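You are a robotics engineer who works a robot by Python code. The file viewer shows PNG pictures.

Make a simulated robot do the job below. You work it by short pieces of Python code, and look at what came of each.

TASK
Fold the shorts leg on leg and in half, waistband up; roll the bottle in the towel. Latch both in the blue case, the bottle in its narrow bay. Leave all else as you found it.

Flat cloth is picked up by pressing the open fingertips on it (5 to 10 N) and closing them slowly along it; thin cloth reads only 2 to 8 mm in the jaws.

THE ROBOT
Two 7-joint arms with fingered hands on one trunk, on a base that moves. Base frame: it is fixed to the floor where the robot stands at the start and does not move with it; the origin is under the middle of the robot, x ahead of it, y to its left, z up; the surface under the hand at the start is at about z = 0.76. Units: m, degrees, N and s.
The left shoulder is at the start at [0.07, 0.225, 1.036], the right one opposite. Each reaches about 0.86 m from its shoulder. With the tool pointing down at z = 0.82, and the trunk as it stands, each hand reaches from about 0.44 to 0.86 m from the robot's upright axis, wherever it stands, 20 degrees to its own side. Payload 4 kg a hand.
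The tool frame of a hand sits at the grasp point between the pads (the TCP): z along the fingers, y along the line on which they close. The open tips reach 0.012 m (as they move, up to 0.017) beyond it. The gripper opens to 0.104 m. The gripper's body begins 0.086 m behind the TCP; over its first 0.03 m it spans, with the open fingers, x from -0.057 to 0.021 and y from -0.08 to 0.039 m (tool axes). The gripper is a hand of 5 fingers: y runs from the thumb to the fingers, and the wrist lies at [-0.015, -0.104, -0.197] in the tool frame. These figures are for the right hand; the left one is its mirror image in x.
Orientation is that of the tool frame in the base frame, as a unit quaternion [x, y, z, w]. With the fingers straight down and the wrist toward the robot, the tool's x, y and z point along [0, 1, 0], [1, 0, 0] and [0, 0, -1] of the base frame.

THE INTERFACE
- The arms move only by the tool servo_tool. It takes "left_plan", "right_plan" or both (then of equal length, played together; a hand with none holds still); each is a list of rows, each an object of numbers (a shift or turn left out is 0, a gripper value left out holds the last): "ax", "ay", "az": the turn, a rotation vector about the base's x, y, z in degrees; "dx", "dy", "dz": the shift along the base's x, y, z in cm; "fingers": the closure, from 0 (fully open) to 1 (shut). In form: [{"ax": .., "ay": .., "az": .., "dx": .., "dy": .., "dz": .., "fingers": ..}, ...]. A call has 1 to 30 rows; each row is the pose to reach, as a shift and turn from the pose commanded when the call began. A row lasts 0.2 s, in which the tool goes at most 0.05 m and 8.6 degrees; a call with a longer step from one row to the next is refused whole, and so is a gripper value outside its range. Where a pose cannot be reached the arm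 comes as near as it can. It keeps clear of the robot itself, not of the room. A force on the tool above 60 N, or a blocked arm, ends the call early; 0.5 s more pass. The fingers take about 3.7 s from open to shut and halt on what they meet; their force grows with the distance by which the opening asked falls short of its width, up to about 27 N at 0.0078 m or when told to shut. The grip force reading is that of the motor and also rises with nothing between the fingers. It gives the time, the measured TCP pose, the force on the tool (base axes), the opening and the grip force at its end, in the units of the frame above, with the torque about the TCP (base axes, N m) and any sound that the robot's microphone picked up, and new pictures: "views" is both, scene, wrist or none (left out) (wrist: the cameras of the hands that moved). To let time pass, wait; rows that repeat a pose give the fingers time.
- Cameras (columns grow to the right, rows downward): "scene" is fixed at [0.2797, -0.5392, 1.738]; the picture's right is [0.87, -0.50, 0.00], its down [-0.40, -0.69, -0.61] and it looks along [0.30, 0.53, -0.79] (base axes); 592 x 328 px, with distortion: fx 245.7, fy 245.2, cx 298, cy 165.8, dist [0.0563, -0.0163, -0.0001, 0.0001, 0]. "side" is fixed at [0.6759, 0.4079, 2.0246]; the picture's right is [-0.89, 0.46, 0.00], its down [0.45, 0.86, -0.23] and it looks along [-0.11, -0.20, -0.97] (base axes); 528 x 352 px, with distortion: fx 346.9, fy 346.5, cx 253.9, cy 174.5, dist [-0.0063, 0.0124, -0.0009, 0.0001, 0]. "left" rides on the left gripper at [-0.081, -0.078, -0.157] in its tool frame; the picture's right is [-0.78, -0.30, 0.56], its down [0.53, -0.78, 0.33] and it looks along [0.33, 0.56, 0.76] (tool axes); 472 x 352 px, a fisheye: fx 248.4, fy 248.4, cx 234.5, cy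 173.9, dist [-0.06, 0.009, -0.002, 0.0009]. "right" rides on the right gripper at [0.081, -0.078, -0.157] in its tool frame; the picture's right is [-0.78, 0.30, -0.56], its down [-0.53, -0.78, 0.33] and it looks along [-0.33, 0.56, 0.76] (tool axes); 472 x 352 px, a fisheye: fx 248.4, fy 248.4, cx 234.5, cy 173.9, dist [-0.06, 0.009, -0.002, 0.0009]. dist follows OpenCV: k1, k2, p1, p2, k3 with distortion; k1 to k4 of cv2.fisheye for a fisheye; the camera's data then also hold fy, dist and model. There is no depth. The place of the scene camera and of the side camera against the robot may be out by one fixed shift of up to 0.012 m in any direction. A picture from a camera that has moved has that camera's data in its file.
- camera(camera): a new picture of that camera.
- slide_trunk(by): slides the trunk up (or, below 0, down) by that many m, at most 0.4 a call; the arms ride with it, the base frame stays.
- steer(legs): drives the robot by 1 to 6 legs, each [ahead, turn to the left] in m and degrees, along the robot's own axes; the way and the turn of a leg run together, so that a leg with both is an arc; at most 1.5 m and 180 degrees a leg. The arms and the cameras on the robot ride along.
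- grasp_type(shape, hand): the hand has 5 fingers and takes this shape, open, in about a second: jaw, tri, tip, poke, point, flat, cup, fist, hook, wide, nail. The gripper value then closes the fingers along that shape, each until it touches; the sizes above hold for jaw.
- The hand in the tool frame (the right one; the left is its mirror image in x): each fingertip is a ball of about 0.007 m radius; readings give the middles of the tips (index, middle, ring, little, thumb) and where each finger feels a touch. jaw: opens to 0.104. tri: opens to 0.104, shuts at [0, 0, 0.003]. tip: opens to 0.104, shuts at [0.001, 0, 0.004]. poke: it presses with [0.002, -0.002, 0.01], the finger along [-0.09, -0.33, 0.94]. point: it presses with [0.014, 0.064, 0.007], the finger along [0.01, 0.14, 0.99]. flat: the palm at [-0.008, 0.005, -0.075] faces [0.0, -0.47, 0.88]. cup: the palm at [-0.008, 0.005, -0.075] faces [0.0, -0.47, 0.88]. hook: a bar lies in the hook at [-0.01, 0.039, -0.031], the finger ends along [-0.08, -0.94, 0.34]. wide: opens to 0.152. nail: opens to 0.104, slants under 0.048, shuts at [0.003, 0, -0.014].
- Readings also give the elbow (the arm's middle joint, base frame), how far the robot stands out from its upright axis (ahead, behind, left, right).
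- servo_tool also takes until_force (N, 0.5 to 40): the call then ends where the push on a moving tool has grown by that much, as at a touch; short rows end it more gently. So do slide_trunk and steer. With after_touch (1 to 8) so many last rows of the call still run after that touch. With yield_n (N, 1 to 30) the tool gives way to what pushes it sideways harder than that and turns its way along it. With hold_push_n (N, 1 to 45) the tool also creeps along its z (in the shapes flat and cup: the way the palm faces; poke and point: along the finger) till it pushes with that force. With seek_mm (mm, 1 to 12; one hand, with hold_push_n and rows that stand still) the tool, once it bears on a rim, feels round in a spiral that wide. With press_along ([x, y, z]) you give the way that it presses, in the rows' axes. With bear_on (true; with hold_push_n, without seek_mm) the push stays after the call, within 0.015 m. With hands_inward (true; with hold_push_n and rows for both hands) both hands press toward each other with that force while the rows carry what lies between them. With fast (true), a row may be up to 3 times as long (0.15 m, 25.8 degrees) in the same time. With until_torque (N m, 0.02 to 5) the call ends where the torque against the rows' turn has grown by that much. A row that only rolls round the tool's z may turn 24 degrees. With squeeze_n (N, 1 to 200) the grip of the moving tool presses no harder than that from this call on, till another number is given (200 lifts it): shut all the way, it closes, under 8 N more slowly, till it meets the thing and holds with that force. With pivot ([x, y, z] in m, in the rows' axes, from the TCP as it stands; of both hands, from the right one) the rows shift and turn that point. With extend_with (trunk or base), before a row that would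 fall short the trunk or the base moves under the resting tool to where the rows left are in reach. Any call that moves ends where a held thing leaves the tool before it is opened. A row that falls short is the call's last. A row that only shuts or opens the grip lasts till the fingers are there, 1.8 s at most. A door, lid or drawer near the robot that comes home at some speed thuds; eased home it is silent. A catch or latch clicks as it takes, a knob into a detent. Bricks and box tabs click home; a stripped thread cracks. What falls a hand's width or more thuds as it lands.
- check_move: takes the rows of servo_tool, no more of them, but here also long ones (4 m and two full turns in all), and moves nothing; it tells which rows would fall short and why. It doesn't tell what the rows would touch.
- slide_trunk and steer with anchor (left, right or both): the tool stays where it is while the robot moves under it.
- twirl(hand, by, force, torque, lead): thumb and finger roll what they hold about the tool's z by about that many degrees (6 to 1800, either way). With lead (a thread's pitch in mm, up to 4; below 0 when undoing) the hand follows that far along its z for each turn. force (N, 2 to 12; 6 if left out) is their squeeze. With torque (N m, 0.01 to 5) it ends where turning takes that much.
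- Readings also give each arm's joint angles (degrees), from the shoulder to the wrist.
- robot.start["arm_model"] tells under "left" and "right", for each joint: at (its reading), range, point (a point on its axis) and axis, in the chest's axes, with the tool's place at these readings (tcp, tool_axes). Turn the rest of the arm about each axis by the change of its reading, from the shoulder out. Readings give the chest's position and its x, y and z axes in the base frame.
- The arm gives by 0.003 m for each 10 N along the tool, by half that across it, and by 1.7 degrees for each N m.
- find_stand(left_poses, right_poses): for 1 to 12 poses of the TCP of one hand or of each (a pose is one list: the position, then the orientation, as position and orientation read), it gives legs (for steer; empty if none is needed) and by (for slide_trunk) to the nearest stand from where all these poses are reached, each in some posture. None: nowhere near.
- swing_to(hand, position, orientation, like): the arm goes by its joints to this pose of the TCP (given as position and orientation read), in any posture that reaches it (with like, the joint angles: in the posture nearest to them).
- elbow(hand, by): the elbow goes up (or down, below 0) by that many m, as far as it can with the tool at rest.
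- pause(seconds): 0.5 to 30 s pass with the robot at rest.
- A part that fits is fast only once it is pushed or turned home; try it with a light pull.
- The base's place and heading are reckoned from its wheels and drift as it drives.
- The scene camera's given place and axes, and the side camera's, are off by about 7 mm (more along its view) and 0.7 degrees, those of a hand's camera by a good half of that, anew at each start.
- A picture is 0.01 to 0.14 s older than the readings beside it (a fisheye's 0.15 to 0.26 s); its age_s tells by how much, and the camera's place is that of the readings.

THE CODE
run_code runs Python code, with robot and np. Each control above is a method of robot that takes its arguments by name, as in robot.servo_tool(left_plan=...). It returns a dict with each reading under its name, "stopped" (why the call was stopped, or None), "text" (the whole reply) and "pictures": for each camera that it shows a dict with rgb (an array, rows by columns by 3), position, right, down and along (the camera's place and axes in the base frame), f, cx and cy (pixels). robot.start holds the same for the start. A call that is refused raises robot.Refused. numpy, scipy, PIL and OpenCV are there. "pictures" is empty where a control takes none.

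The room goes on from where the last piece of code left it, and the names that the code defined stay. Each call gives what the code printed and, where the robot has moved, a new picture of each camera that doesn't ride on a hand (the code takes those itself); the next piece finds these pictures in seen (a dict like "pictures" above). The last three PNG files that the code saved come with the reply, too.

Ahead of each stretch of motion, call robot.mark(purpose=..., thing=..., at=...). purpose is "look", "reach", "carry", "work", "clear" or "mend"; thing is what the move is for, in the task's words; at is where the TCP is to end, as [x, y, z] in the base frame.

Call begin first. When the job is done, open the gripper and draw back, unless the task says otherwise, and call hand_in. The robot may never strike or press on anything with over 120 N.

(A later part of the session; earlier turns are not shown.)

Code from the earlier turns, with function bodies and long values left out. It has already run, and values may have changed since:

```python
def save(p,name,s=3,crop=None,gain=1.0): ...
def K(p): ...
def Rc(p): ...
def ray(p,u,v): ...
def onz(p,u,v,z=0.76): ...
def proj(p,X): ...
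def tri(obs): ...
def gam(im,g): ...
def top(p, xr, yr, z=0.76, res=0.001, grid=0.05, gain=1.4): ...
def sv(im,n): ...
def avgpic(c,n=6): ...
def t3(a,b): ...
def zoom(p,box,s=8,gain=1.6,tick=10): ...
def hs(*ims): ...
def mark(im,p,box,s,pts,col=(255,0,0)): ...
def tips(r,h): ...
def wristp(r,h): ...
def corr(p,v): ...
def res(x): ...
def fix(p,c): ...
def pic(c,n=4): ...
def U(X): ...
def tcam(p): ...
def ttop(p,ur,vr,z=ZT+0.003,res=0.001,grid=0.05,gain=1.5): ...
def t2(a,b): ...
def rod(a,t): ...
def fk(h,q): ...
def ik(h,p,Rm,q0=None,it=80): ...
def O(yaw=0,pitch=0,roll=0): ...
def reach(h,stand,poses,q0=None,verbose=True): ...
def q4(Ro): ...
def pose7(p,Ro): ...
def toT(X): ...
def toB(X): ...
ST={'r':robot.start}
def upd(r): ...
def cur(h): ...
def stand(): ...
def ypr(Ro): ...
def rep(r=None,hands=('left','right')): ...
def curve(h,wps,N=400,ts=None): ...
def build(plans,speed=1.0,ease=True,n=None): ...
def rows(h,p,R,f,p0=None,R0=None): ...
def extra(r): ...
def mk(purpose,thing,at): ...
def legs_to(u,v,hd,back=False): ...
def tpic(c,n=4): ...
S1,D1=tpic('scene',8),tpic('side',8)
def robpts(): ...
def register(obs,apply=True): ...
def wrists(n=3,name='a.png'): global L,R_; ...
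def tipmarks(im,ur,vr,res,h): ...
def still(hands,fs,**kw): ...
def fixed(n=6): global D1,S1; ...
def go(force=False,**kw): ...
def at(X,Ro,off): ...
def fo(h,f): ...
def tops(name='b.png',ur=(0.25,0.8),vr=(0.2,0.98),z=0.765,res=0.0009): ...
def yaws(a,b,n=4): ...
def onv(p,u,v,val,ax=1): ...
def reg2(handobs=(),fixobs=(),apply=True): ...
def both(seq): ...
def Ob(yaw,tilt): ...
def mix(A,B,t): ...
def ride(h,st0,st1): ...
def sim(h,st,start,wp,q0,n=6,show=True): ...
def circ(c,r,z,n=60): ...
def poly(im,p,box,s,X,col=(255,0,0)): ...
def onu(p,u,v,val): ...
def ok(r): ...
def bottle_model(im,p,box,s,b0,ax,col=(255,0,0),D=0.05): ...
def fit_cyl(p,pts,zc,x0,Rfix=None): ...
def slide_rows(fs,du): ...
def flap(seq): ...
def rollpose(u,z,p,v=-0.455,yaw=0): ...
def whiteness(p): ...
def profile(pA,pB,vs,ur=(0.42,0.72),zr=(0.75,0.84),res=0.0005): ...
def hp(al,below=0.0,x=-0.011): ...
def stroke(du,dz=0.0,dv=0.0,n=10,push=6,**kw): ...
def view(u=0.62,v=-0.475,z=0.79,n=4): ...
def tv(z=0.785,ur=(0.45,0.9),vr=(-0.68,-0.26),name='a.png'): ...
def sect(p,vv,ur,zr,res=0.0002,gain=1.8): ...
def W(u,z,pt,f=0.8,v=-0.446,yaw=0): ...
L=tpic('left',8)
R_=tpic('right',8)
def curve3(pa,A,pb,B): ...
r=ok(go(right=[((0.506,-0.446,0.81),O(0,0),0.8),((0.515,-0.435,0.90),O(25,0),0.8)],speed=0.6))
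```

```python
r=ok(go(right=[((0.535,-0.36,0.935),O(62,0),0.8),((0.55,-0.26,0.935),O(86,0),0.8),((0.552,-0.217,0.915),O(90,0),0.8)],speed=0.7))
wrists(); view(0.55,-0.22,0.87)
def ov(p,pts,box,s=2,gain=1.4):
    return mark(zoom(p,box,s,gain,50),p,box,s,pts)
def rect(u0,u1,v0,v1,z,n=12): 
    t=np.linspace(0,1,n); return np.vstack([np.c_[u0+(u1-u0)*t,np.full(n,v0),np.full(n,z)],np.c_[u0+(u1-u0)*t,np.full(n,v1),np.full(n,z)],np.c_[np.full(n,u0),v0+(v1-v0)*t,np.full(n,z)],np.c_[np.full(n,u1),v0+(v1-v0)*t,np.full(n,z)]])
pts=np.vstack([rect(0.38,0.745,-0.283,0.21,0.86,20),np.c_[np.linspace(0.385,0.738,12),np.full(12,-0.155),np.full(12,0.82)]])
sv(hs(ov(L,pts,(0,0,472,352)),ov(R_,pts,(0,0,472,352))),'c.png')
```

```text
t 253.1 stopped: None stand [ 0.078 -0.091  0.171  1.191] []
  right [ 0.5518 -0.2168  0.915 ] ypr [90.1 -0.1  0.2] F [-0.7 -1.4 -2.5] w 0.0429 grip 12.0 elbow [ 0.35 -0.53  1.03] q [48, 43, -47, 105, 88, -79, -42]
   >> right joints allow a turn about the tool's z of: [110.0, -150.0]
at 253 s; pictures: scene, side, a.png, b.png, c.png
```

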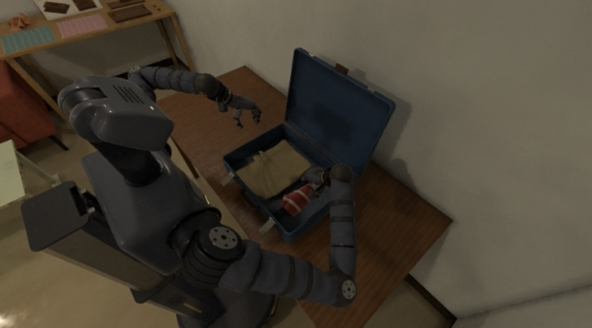

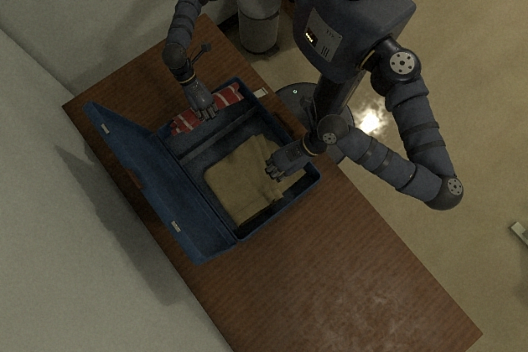

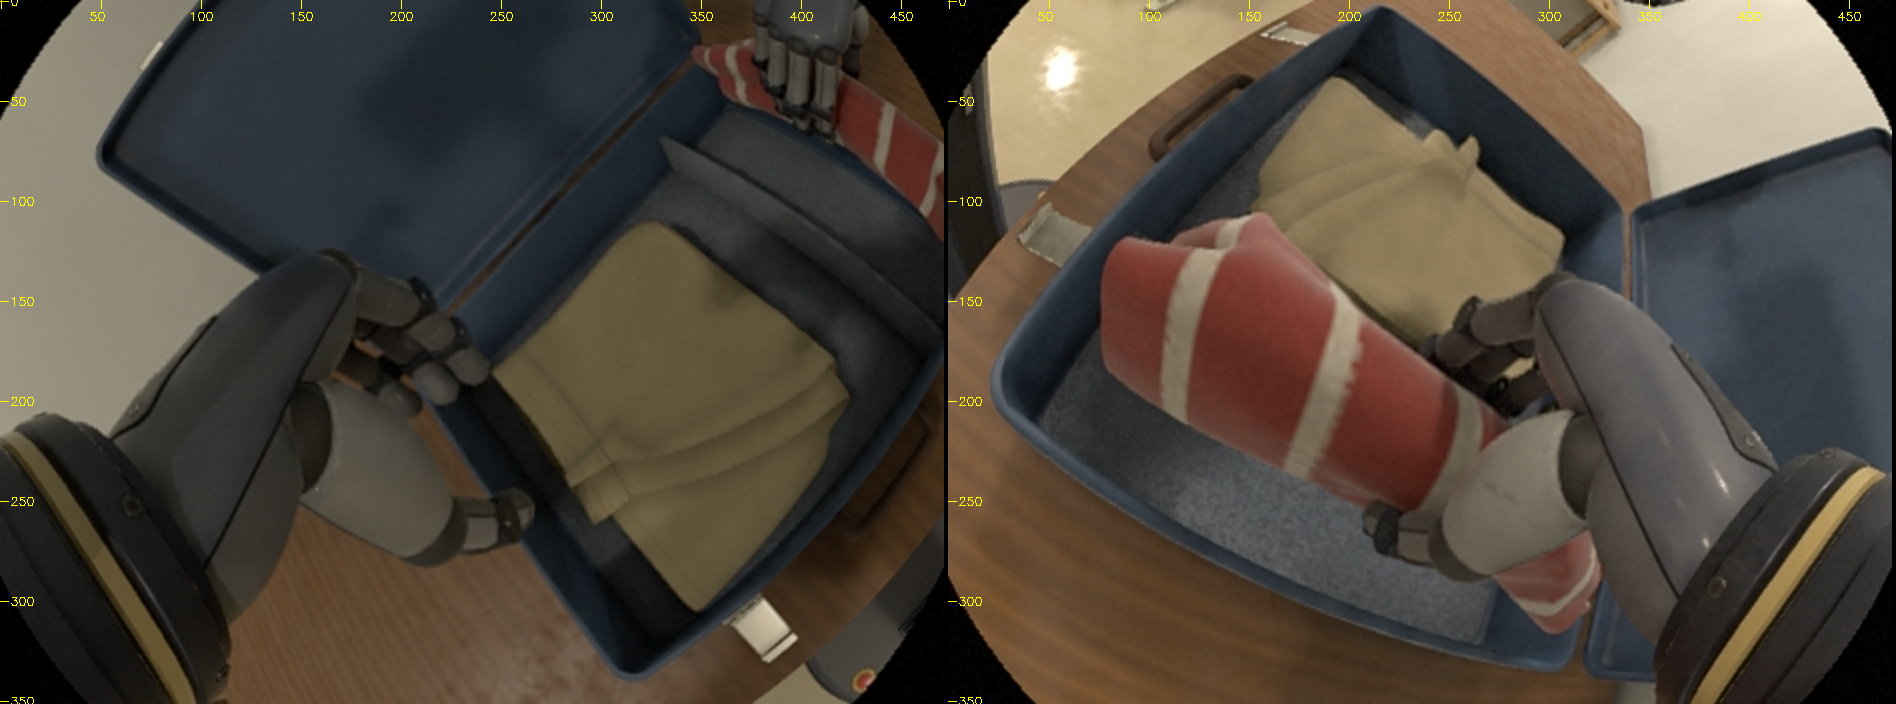

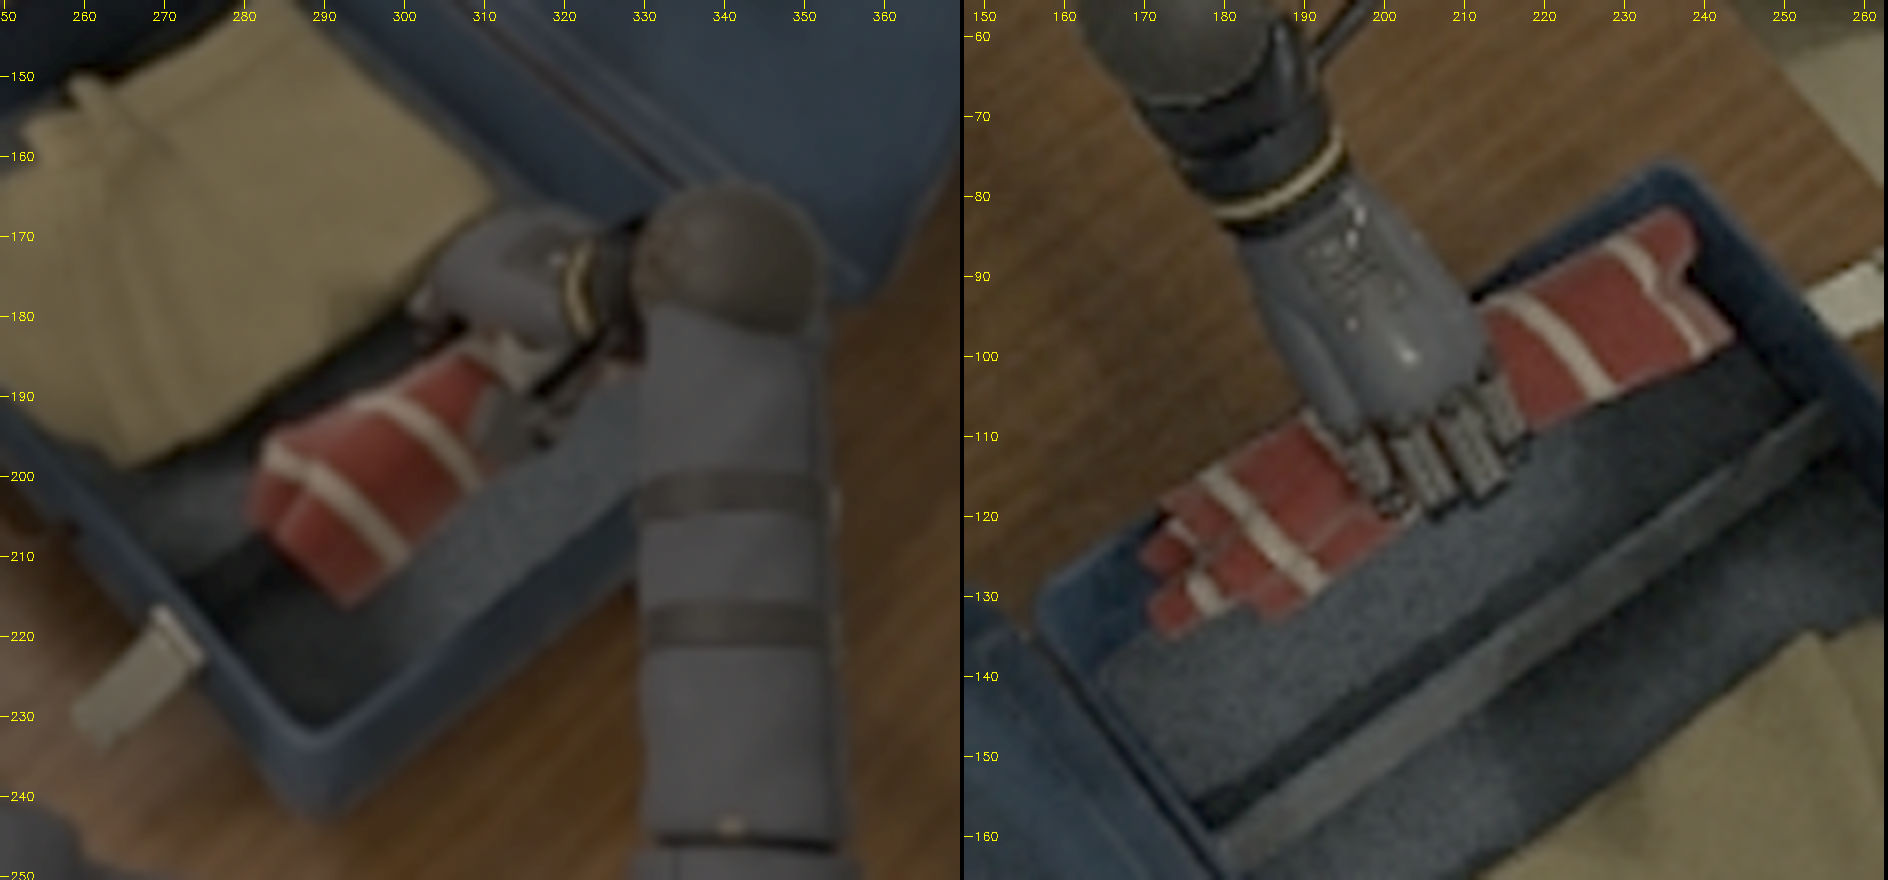

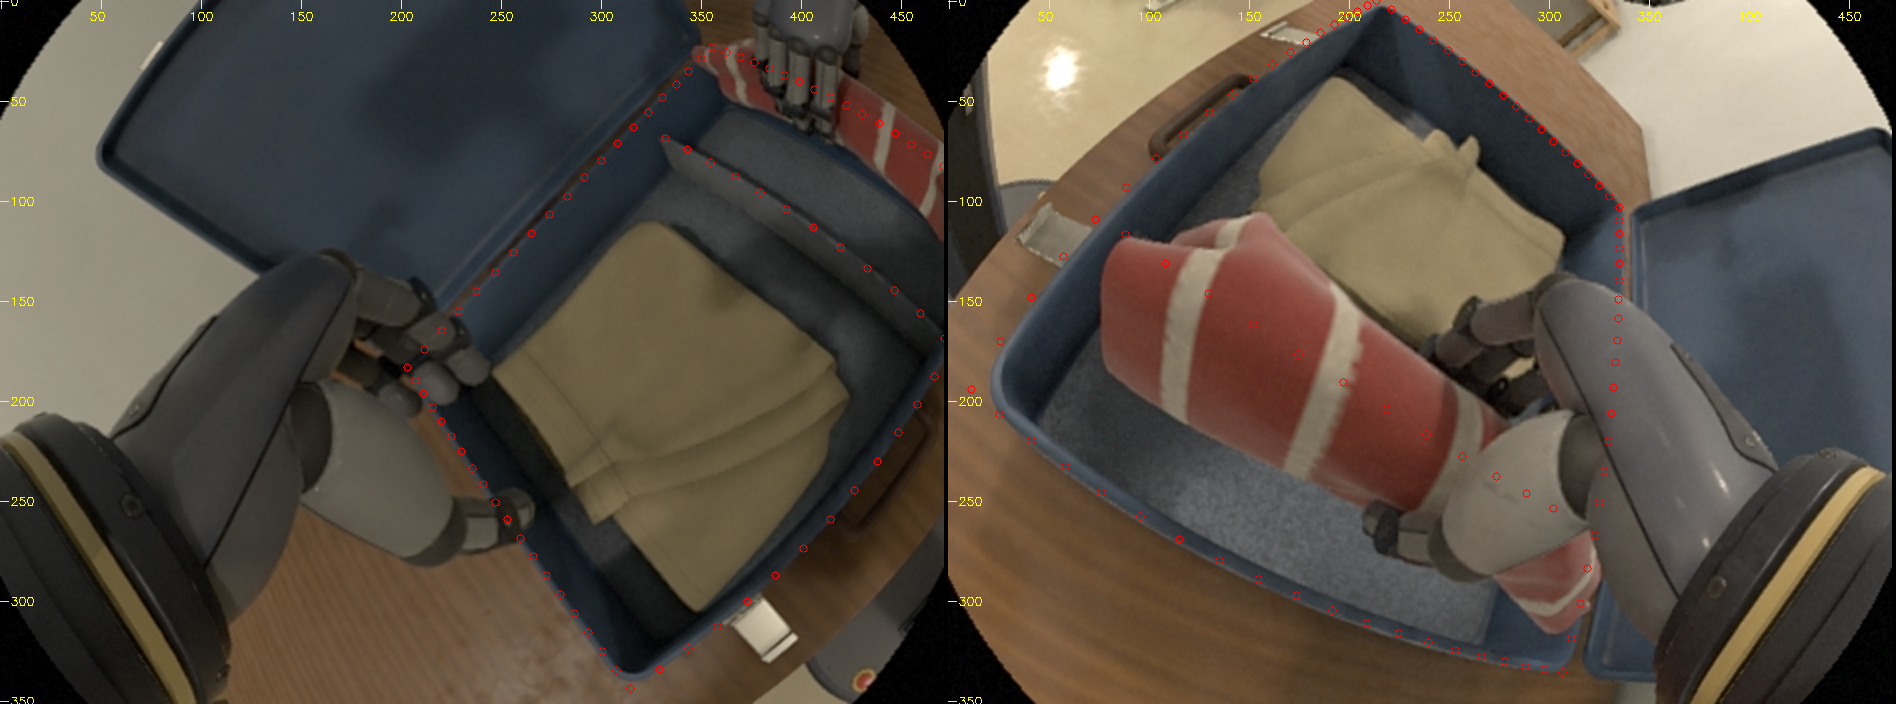

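```python
mk('carry','the rolled towel with the bottle',(0.556,-0.217,0.785))
r=ok(go(right=[((0.556,-0.217,0.825),O(90,0),0.8)],speed=0.5))
r=go(right=[((0.556,-0.217,0.785),O(90,0),0.8)],n=6,until_force=6)
wrists(); view(0.55,-0.22,0.82)
```

```text
t 254.8 stopped: None stand [ 0.078 -0.091  0.171  1.191] []
  right [ 0.5556 -0.2164  0.8248] ypr [90.   0.4 -0.2] F [-1.  -1.1 -2.4] w 0.0429 grip 11.8 elbow [ 0.33 -0.52  1.  ] q [40, 41, -50, 98, 83, -71, -51]
   >> right joints allow a turn about the tool's z of: [150.0, -150.0]
t 257.0 stopped: None stand [ 0.078 -0.091  0.171  1.191] []
  right [ 0.5565 -0.217   0.7865] ypr [90.  -0.2 -0.2] F [-0.6 -1.9  0.7] w 0.0429 grip 12.1 elbow [ 0.33 -0.51  0.99] q [37, 39, -51, 94, 81, -68, -55]
   >> right joints allow a turn about the tool's z of: [160.0, -140.0]
at 257 s; pictures: scene, side, a.png, b.png
```

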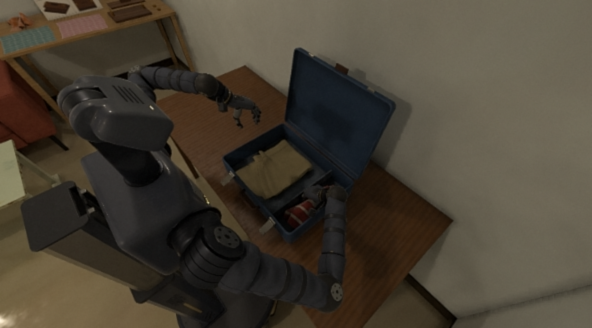

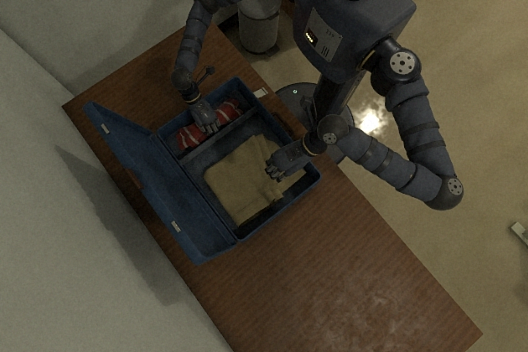

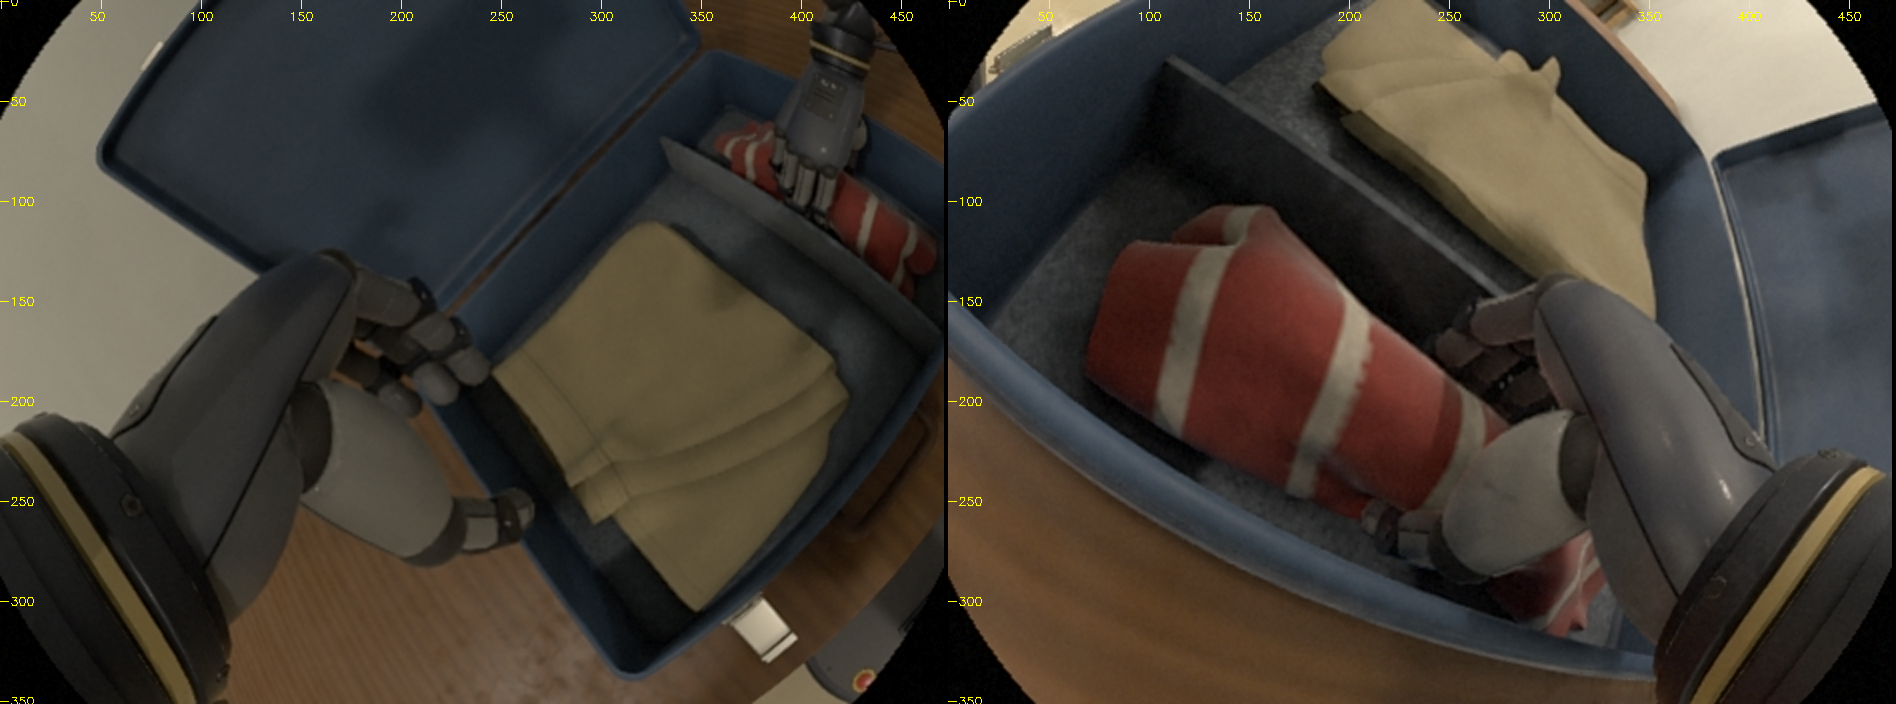

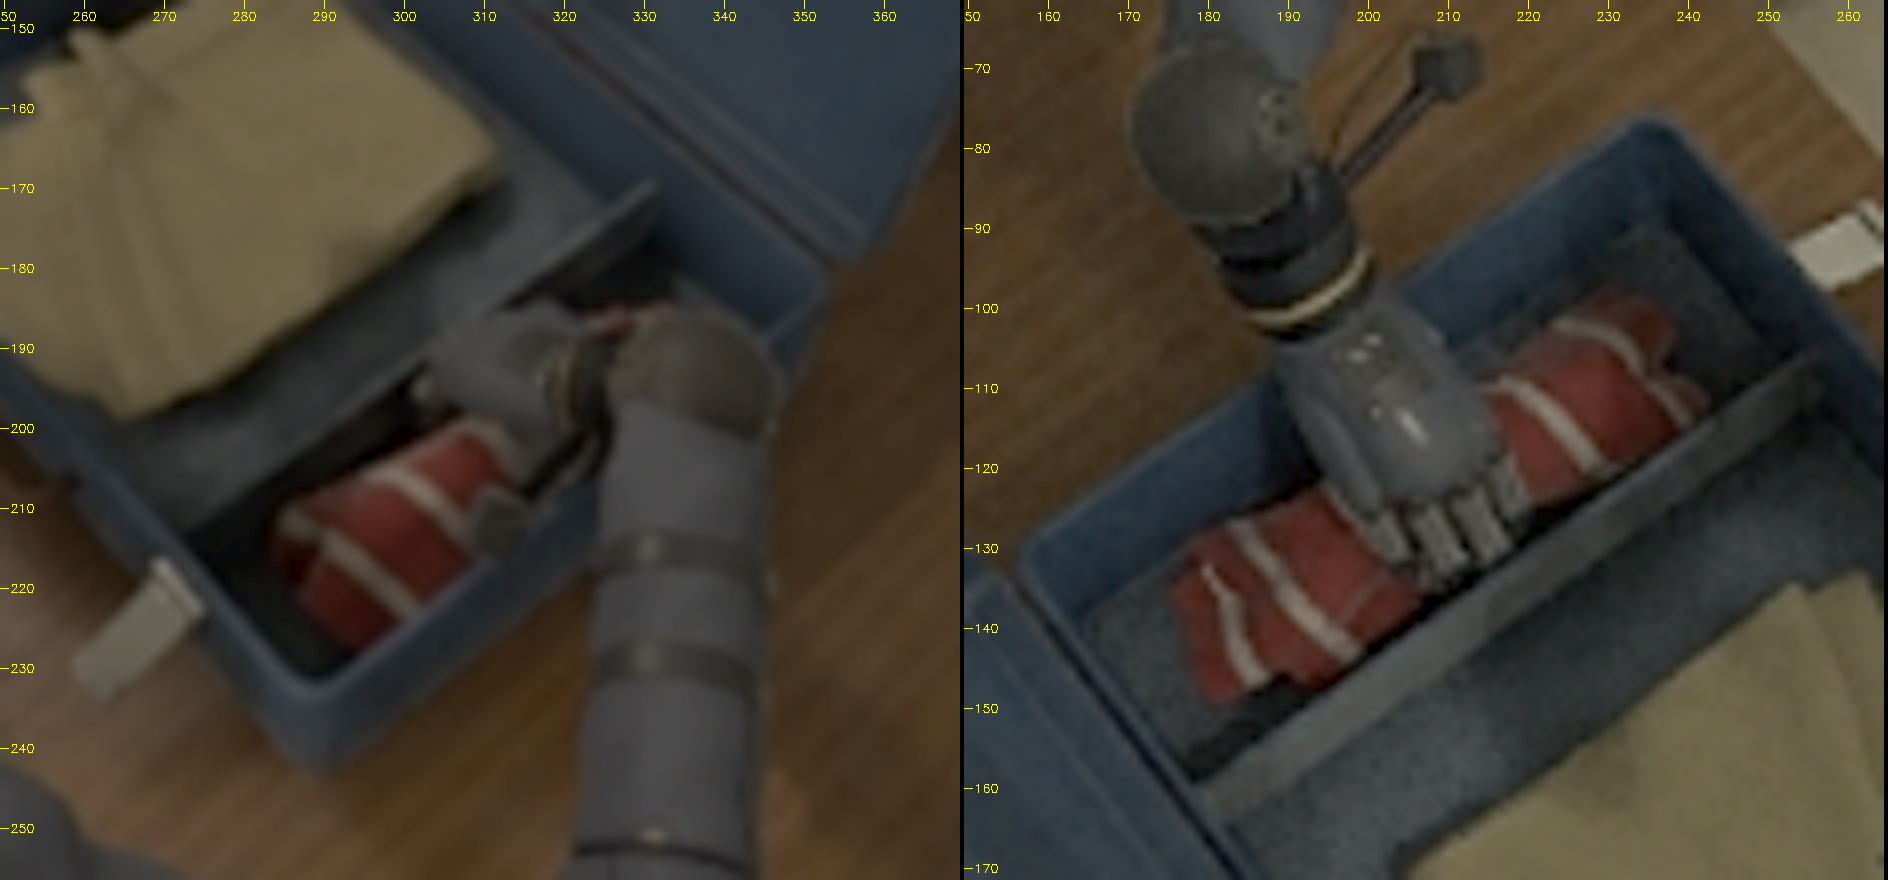

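```python
mk('clear','the rolled towel with the bottle',(0.556,-0.219,0.93))
r=ok(go(right=[((0.5565,-0.218,0.7865),O(90,0),0.56),((0.5565,-0.2185,0.787),O(90,0),0.45),((0.5565,-0.219,0.788),O(90,0),0.33)],n=3,squeeze_n=200))
r=ok(go(right=[((0.5565,-0.219,0.83),O(90,0),0.33),((0.556,-0.22,0.885),O(90,0),0.33),((0.556,-0.225,0.94),O(86,0),0.33)],speed=0.6))
wrists(); view(0.55,-0.22,0.82)
```

```text
t 258.1 stopped: None stand [ 0.078 -0.091  0.171  1.191] [('right_touch', [None, [-0.0109, 0.0661, -0.0333], None, None, [0.0012, -0.0561, -0.0179]])]
  right [ 0.556  -0.2213  0.7872] ypr [89.9  0.1  0.3] F [-0.2 -4.8 -0.1] w 0.072 grip 0.8 elbow [ 0.32 -0.51  0.99] q [37, 40, -51, 94, 82, -69, -55]
   >> right joints allow a turn about the tool's z of: [160.0, -140.0]
t 260.0 stopped: None stand [ 0.078 -0.091  0.171  1.192] []
  right [ 0.5561 -0.2233  0.9397] ypr [86.1 -0.3 -0.4] F [-1.1 -0.7 -1.2] w 0.0714 grip 0.0 elbow [ 0.35 -0.53  1.04] q [49, 44, -46, 107, 88, -80, -37]
   >> right joints allow a turn about the tool's z of: [180.0, -150.0]
at 260 s; pictures: scene, side, a.png, b.png
```

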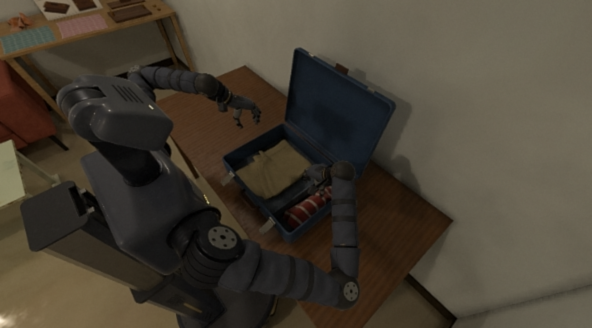

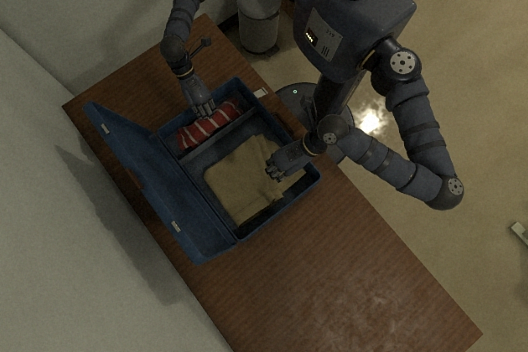

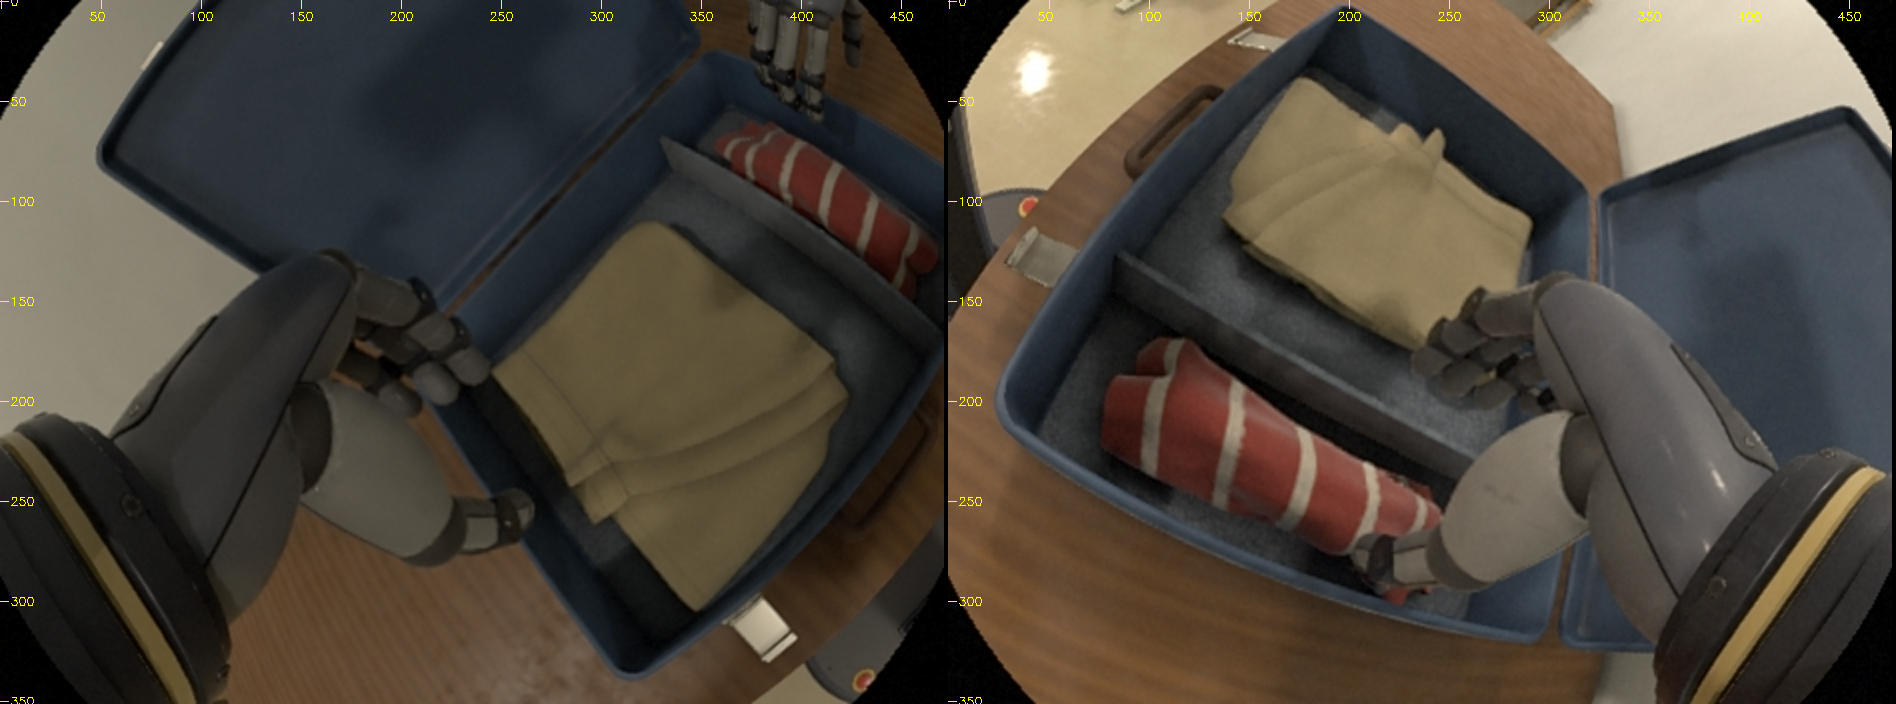

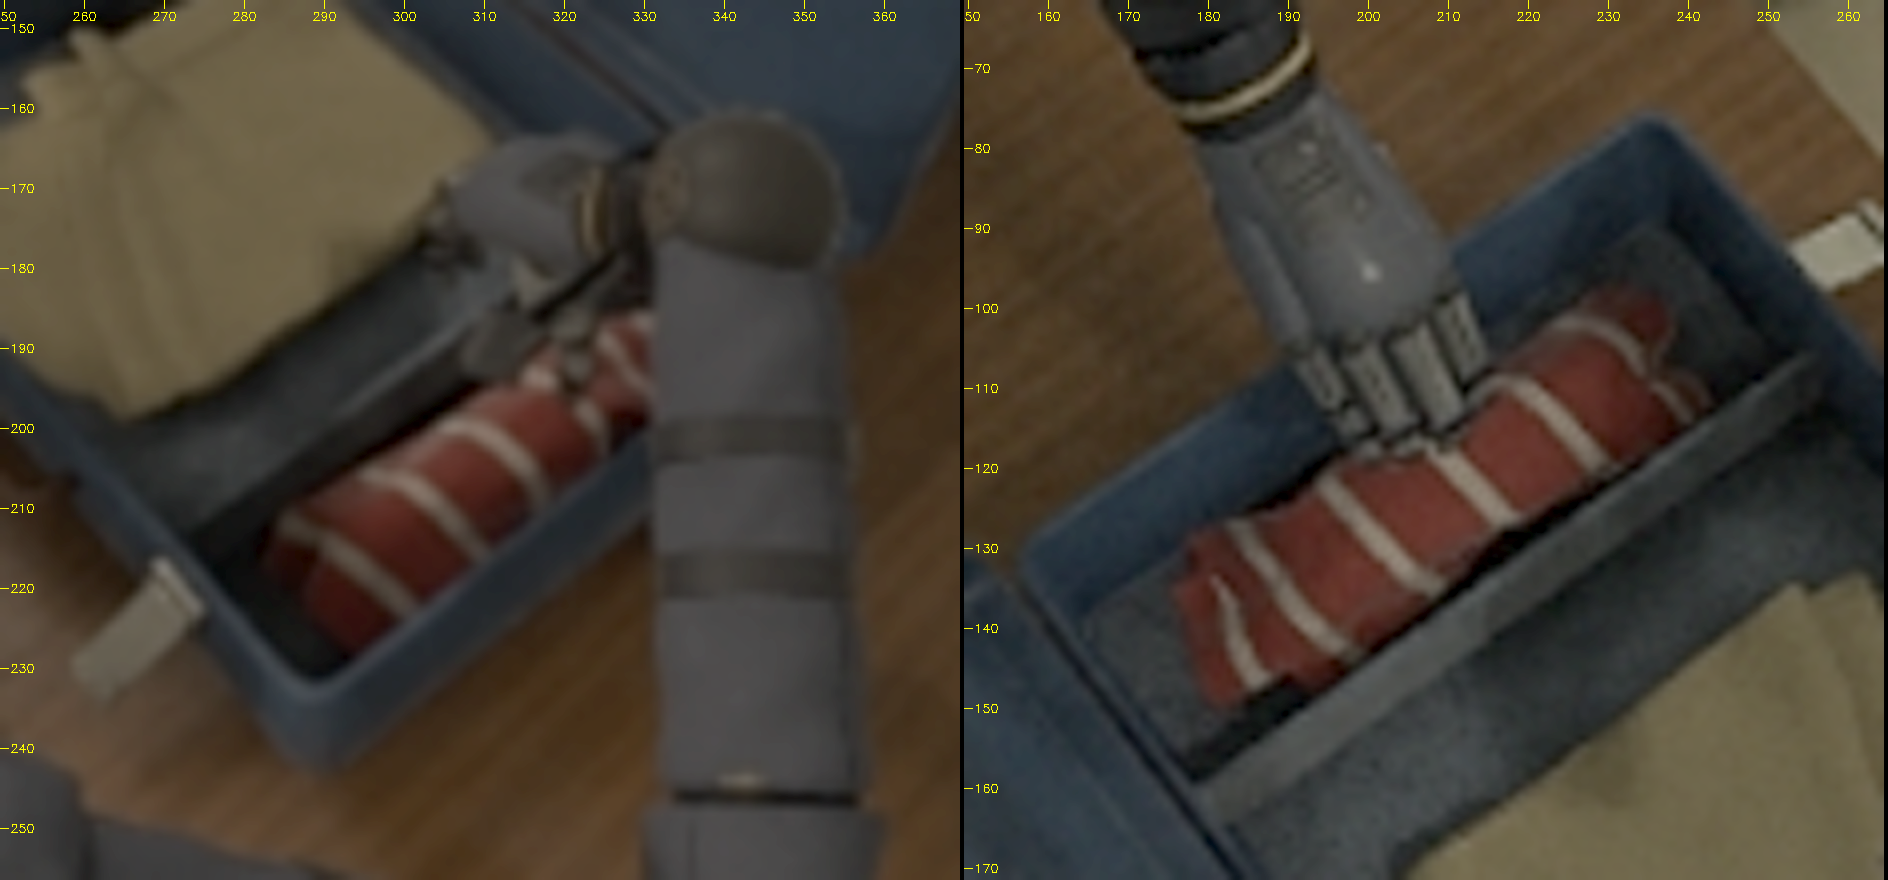

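```python
fixed(12); L=tpic('left',8); R_=tpic('right',8)
tb=np.array([0.845,-0.036,1.23])
c=proj(S1,tb).astype(int); d=proj(D1,tb).astype(int); print(c,d)
sv(hs(zoom(S1,(c[0]-22,c[1]-20,c[0]+22,c[1]+20),20,1.8,5),zoom(D1,(d[0]-24,d[1]-24,d[0]+24,d[1]+24),18,1.8,5)),'a.png')
H=np.array([0.748,0.86])
def lidpt(al,rad,off):
    a=np.radians(al); er=np.array([-np.cos(a),np.sin(a)]); en=np.array([np.sin(a),np.cos(a)]); x=H+rad*er+off*en; return x
print([lidpt(103,r_,o_).round(3) for r_,o_ in[(0.368,0),(0.368,0.033),(0.385,0.015)]])
qL=np.radians(ST['r']['left_joint angles'])
def arc(al,rad=0.384,off=0.012,v=-0.036):
    x=lidpt(al,rad,off); pt=np.interp(al,[0,103],[66,12]); return (np.array([x[0],v,x[1]]),O(0,pt))
for cz in (1.191,1.27):
    print('chest',cz); st=(0.078,-0.091,0.17,cz); p,Ro=cur('left')
    q=sim('left',st,(p+[0,0,cz-1.191],Ro),[((0.66,0.04,1.24),O(-5,15)),((0.825,-0.036,1.29),O(0,16)),arc(103),arc(85),arc(70),arc(60)],qL)
    st=(-0.14,-0.091,0.17,cz)
    q=sim('left',st,arc(60),[arc(60),arc(45),arc(30),arc(15),arc(0)],q)
```

```text
[340  68] [135 178]
[array([0.831, 1.219]), array([0.863, 1.211]), array([0.849, 1.232])]
chest 1.191
   left [0.66 0.04 1.24] err 0.000 [109.  40. -76. 104.  66. -85.  58.] elb [0.4  0.33 1.28] wr [0.51 0.07 1.4 ]
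   left [ 0.825 -0.036  1.29 ] err 0.000 [113.   7. -81.  46.  65. -73.  41.] elb [0.45 0.16 1.32] wr [ 0.67 -0.02  1.45]
   left [ 0.846 -0.036  1.231] err 0.000 [108.   5. -82.  40.  65. -70.  38.] elb [0.46 0.14 1.3 ] wr [ 0.7  -0.02  1.4 ]
   left [ 0.726 -0.036  1.244] err 0.000 [112.  24. -84.  90.  56. -80.  67.] elb [0.43 0.25 1.31] wr [ 0.56 -0.02  1.39]
   left [ 0.628 -0.036  1.225] err 0.000 [117.  31. -89. 118.  51. -88.  87.] elb [0.41 0.29 1.33] wr [ 0.44 -0.02  1.35]
   left [ 0.566 -0.036  1.199] err 0.000 [124.  30. -97. 133.  49. -93. 103.] elb [0.39 0.28 1.35] wr [ 0.37 -0.02  1.3 ]
   left [ 0.566 -0.036  1.199] err 0.000 [108.  24. -95.  91.  37. -68.  80.] elb [0.22 0.25 1.28] wr [ 0.37 -0.02  1.3 ]
   left [ 0.485 -0.036  1.14 ] err 0.000 [ 99.  30. -95. 115.  17. -83.  93.] elb [0.22 0.28 1.23] wr [ 0.27 -0.02  1.22]
   left [ 0.421 -0.036  1.062] err 0.000 [ 82.  31. -99. 126. -10. -96.  96.] elb [0.22 0.29 1.15] wr [ 0.2  -0.02  1.11]
   left [ 0.38  -0.036  0.971] err 0.000 [ 51.  31. -93. 122. -46. -93.  91.] elb [0.16 0.29 1.01] wr [ 0.16 -0.02  0.99]
   left [ 0.364 -0.036  0.872] err 0.000 [ 29.  28. -86. 104. -73. -82. 103.] elb [0.08 0.27 0.93] wr [ 0.14 -0.02  0.86]
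chest 1.27
   left [0.66 0.04 1.24] err 0.000 [100.  43. -77. 112.  57. -82.  63.] elb [0.4  0.34 1.32] wr [0.51 0.07 1.4 ]
   left [ 0.825 -0.036  1.29 ] err 0.000 [105.  13. -81.  60.  57. -71.  49.] elb [0.46 0.19 1.36] wr [ 0.67 -0.02  1.45]
   left [ 0.846 -0.036  1.231] err 0.000 [100.  10. -82.  52.  58. -68.  46.] elb [0.47 0.17 1.33] wr [ 0.7  -0.02  1.4 ]
   left [ 0.726 -0.036  1.244] err 0.000 [102.  26. -84.  97.  47. -80.  72.] elb [0.44 0.26 1.33] wr [ 0.56 -0.02  1.39]
   left [ 0.628 -0.036  1.225] err 0.000 [105.  31. -91. 123.  39. -91.  92.] elb [0.43 0.29 1.35] wr [ 0.44 -0.02  1.35]
   left [ 0.566 -0.036  1.199] err 0.000 [ 111.   29. -102.  137.   34.  -99.  108.] elb [0.43 0.28 1.37] wr [ 0.37 -0.02  1.3 ]
   left [ 0.566 -0.036  1.199] err 0.000 [ 99.  25. -96.  94.  27. -68.  86.] elb [0.23 0.26 1.31] wr [ 0.37 -0.02  1.3 ]
   left [ 0.485 -0.036  1.14 ] err 0.000 [ 86.  30. -96. 114.   4. -83.  95.] elb [0.22 0.28 1.25] wr [ 0.27 -0.02  1.22]
   left [ 0.421 -0.036  1.062] err 0.000 [ 65.  31. -96. 120. -25. -91.  95.] elb [0.19 0.29 1.14] wr [ 0.2  -0.02  1.11]
   left [ 0.38  -0.036  0.971] err 0.000 [ 39.  30. -90. 111. -57. -85.  98.] elb [0.12 0.28 1.04] wr [ 0.16 -0.02  0.99]
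   left [ 0.364 -0.036  0.872] err 0.000 [ 23.  23. -84.  88. -81. -80. 115.] elb [0.05 0.25 0.99] wr [ 0.14 -0.02  0.86]
at 260 s; pictures: a.png
```

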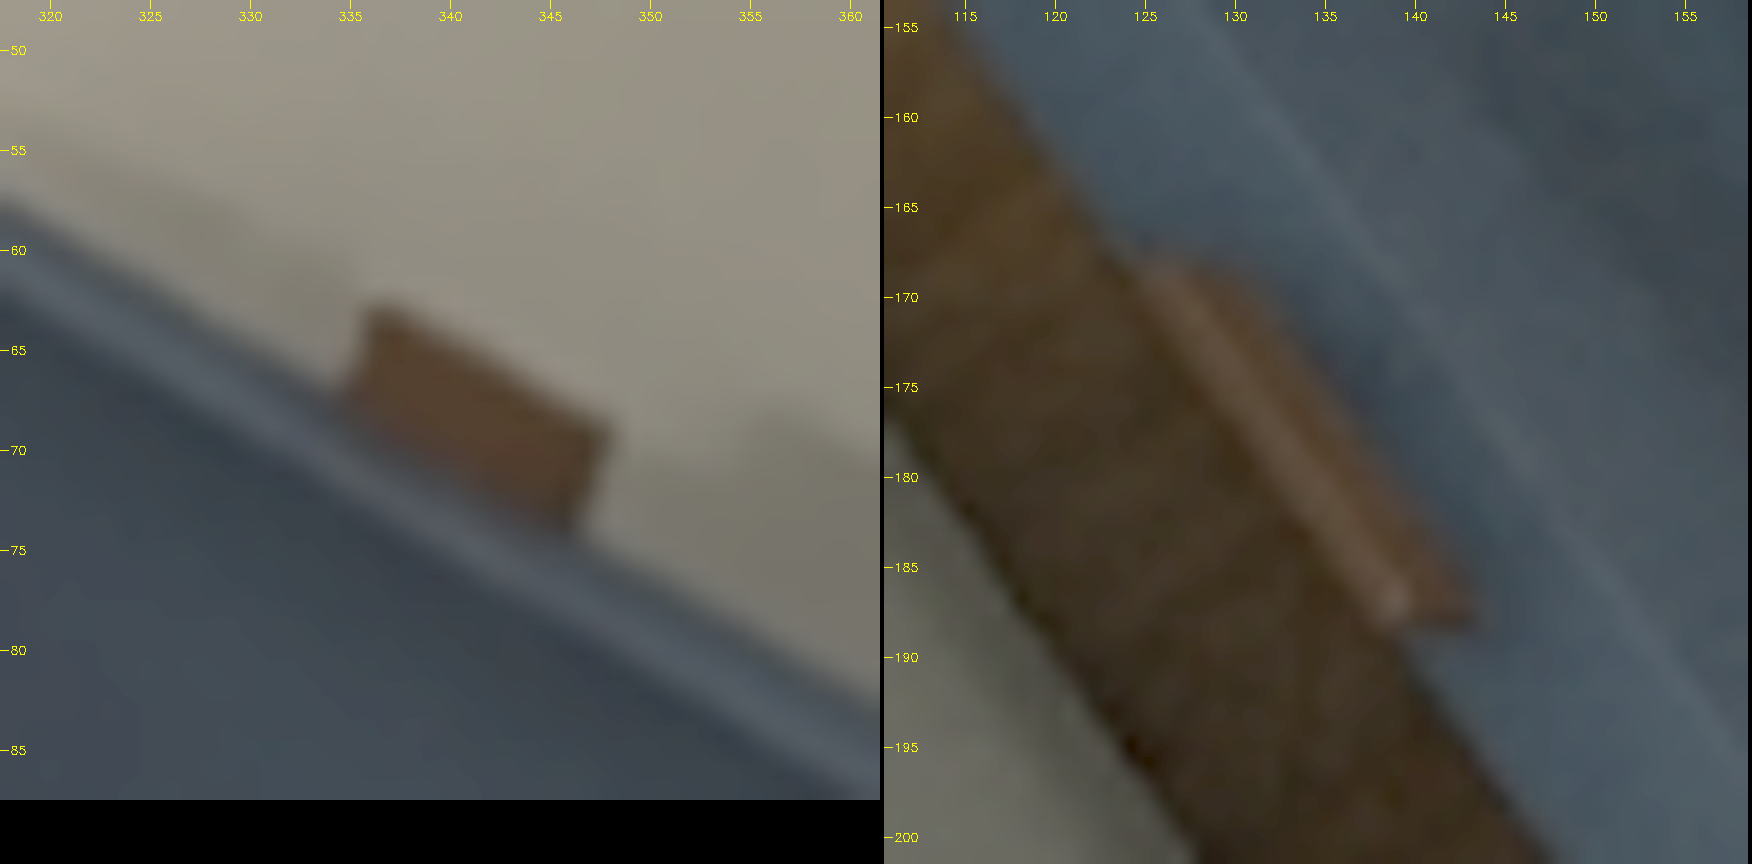

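```python
print(tri([(S1,336.2,62.6),(D1,138.6,187.2)]),tri([(S1,347.8,68.7),(D1,125.5,169)]))
print(onv(D1,143.5,187.7,-0.012).round(3),onv(D1,130.5,168.5,-0.062).round(3))
mk('reach','the lid of the blue case',(0.828,-0.036,1.292))
r=ok(go(left=[((0.60,0.07,1.19),O(-9,10),0.52),((0.73,0.0,1.285),O(-2,15),0.5),((0.826,-0.034,1.295),O(0,16),0.5)],
        right=[((0.56,-0.28,0.975),O(70,3),0.4),((0.575,-0.37,0.985),O(42,10),0.5),((0.58,-0.42,0.98),O(25,15),0.55)]))
wrists(); view(0.84,-0.036,1.22)
```

```text
(array([ 0.8482, -0.0094,  1.2405]), [0.0004, 0.0004]) (array([ 0.849 , -0.0652,  1.2407]), [0.0007, 0.0007])
[ 0.844 -0.012  1.212] [ 0.84  -0.062  1.233]
t 263.0 stopped: None stand [ 0.078 -0.091  0.271  1.192] []
  left [ 0.8257 -0.0341  1.2962] ypr [ 0.1 15.9 -0.1] F [ 0.2 -1.3  0. ] w 0.0509 grip 0.1 elbow [0.46 0.15 1.31] q [110, 6, -73, 46, 58, -77, 38]
  right [ 0.5799 -0.4199  0.9805] ypr [25.1 14.8  0.4] F [-0.4 -1.8  1. ] w 0.0466 grip 0.1 elbow [ 0.18 -0.64  1.18] q [18, 88, -26, 121, 75, -32, 13]
   >> left joints allow a turn about the tool's z of: [50.0, -40.0]
   >> right joints allow a turn about the tool's z of: [140.0, 0.0]
at 263 s; pictures: scene, side, a.png, b.png
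```

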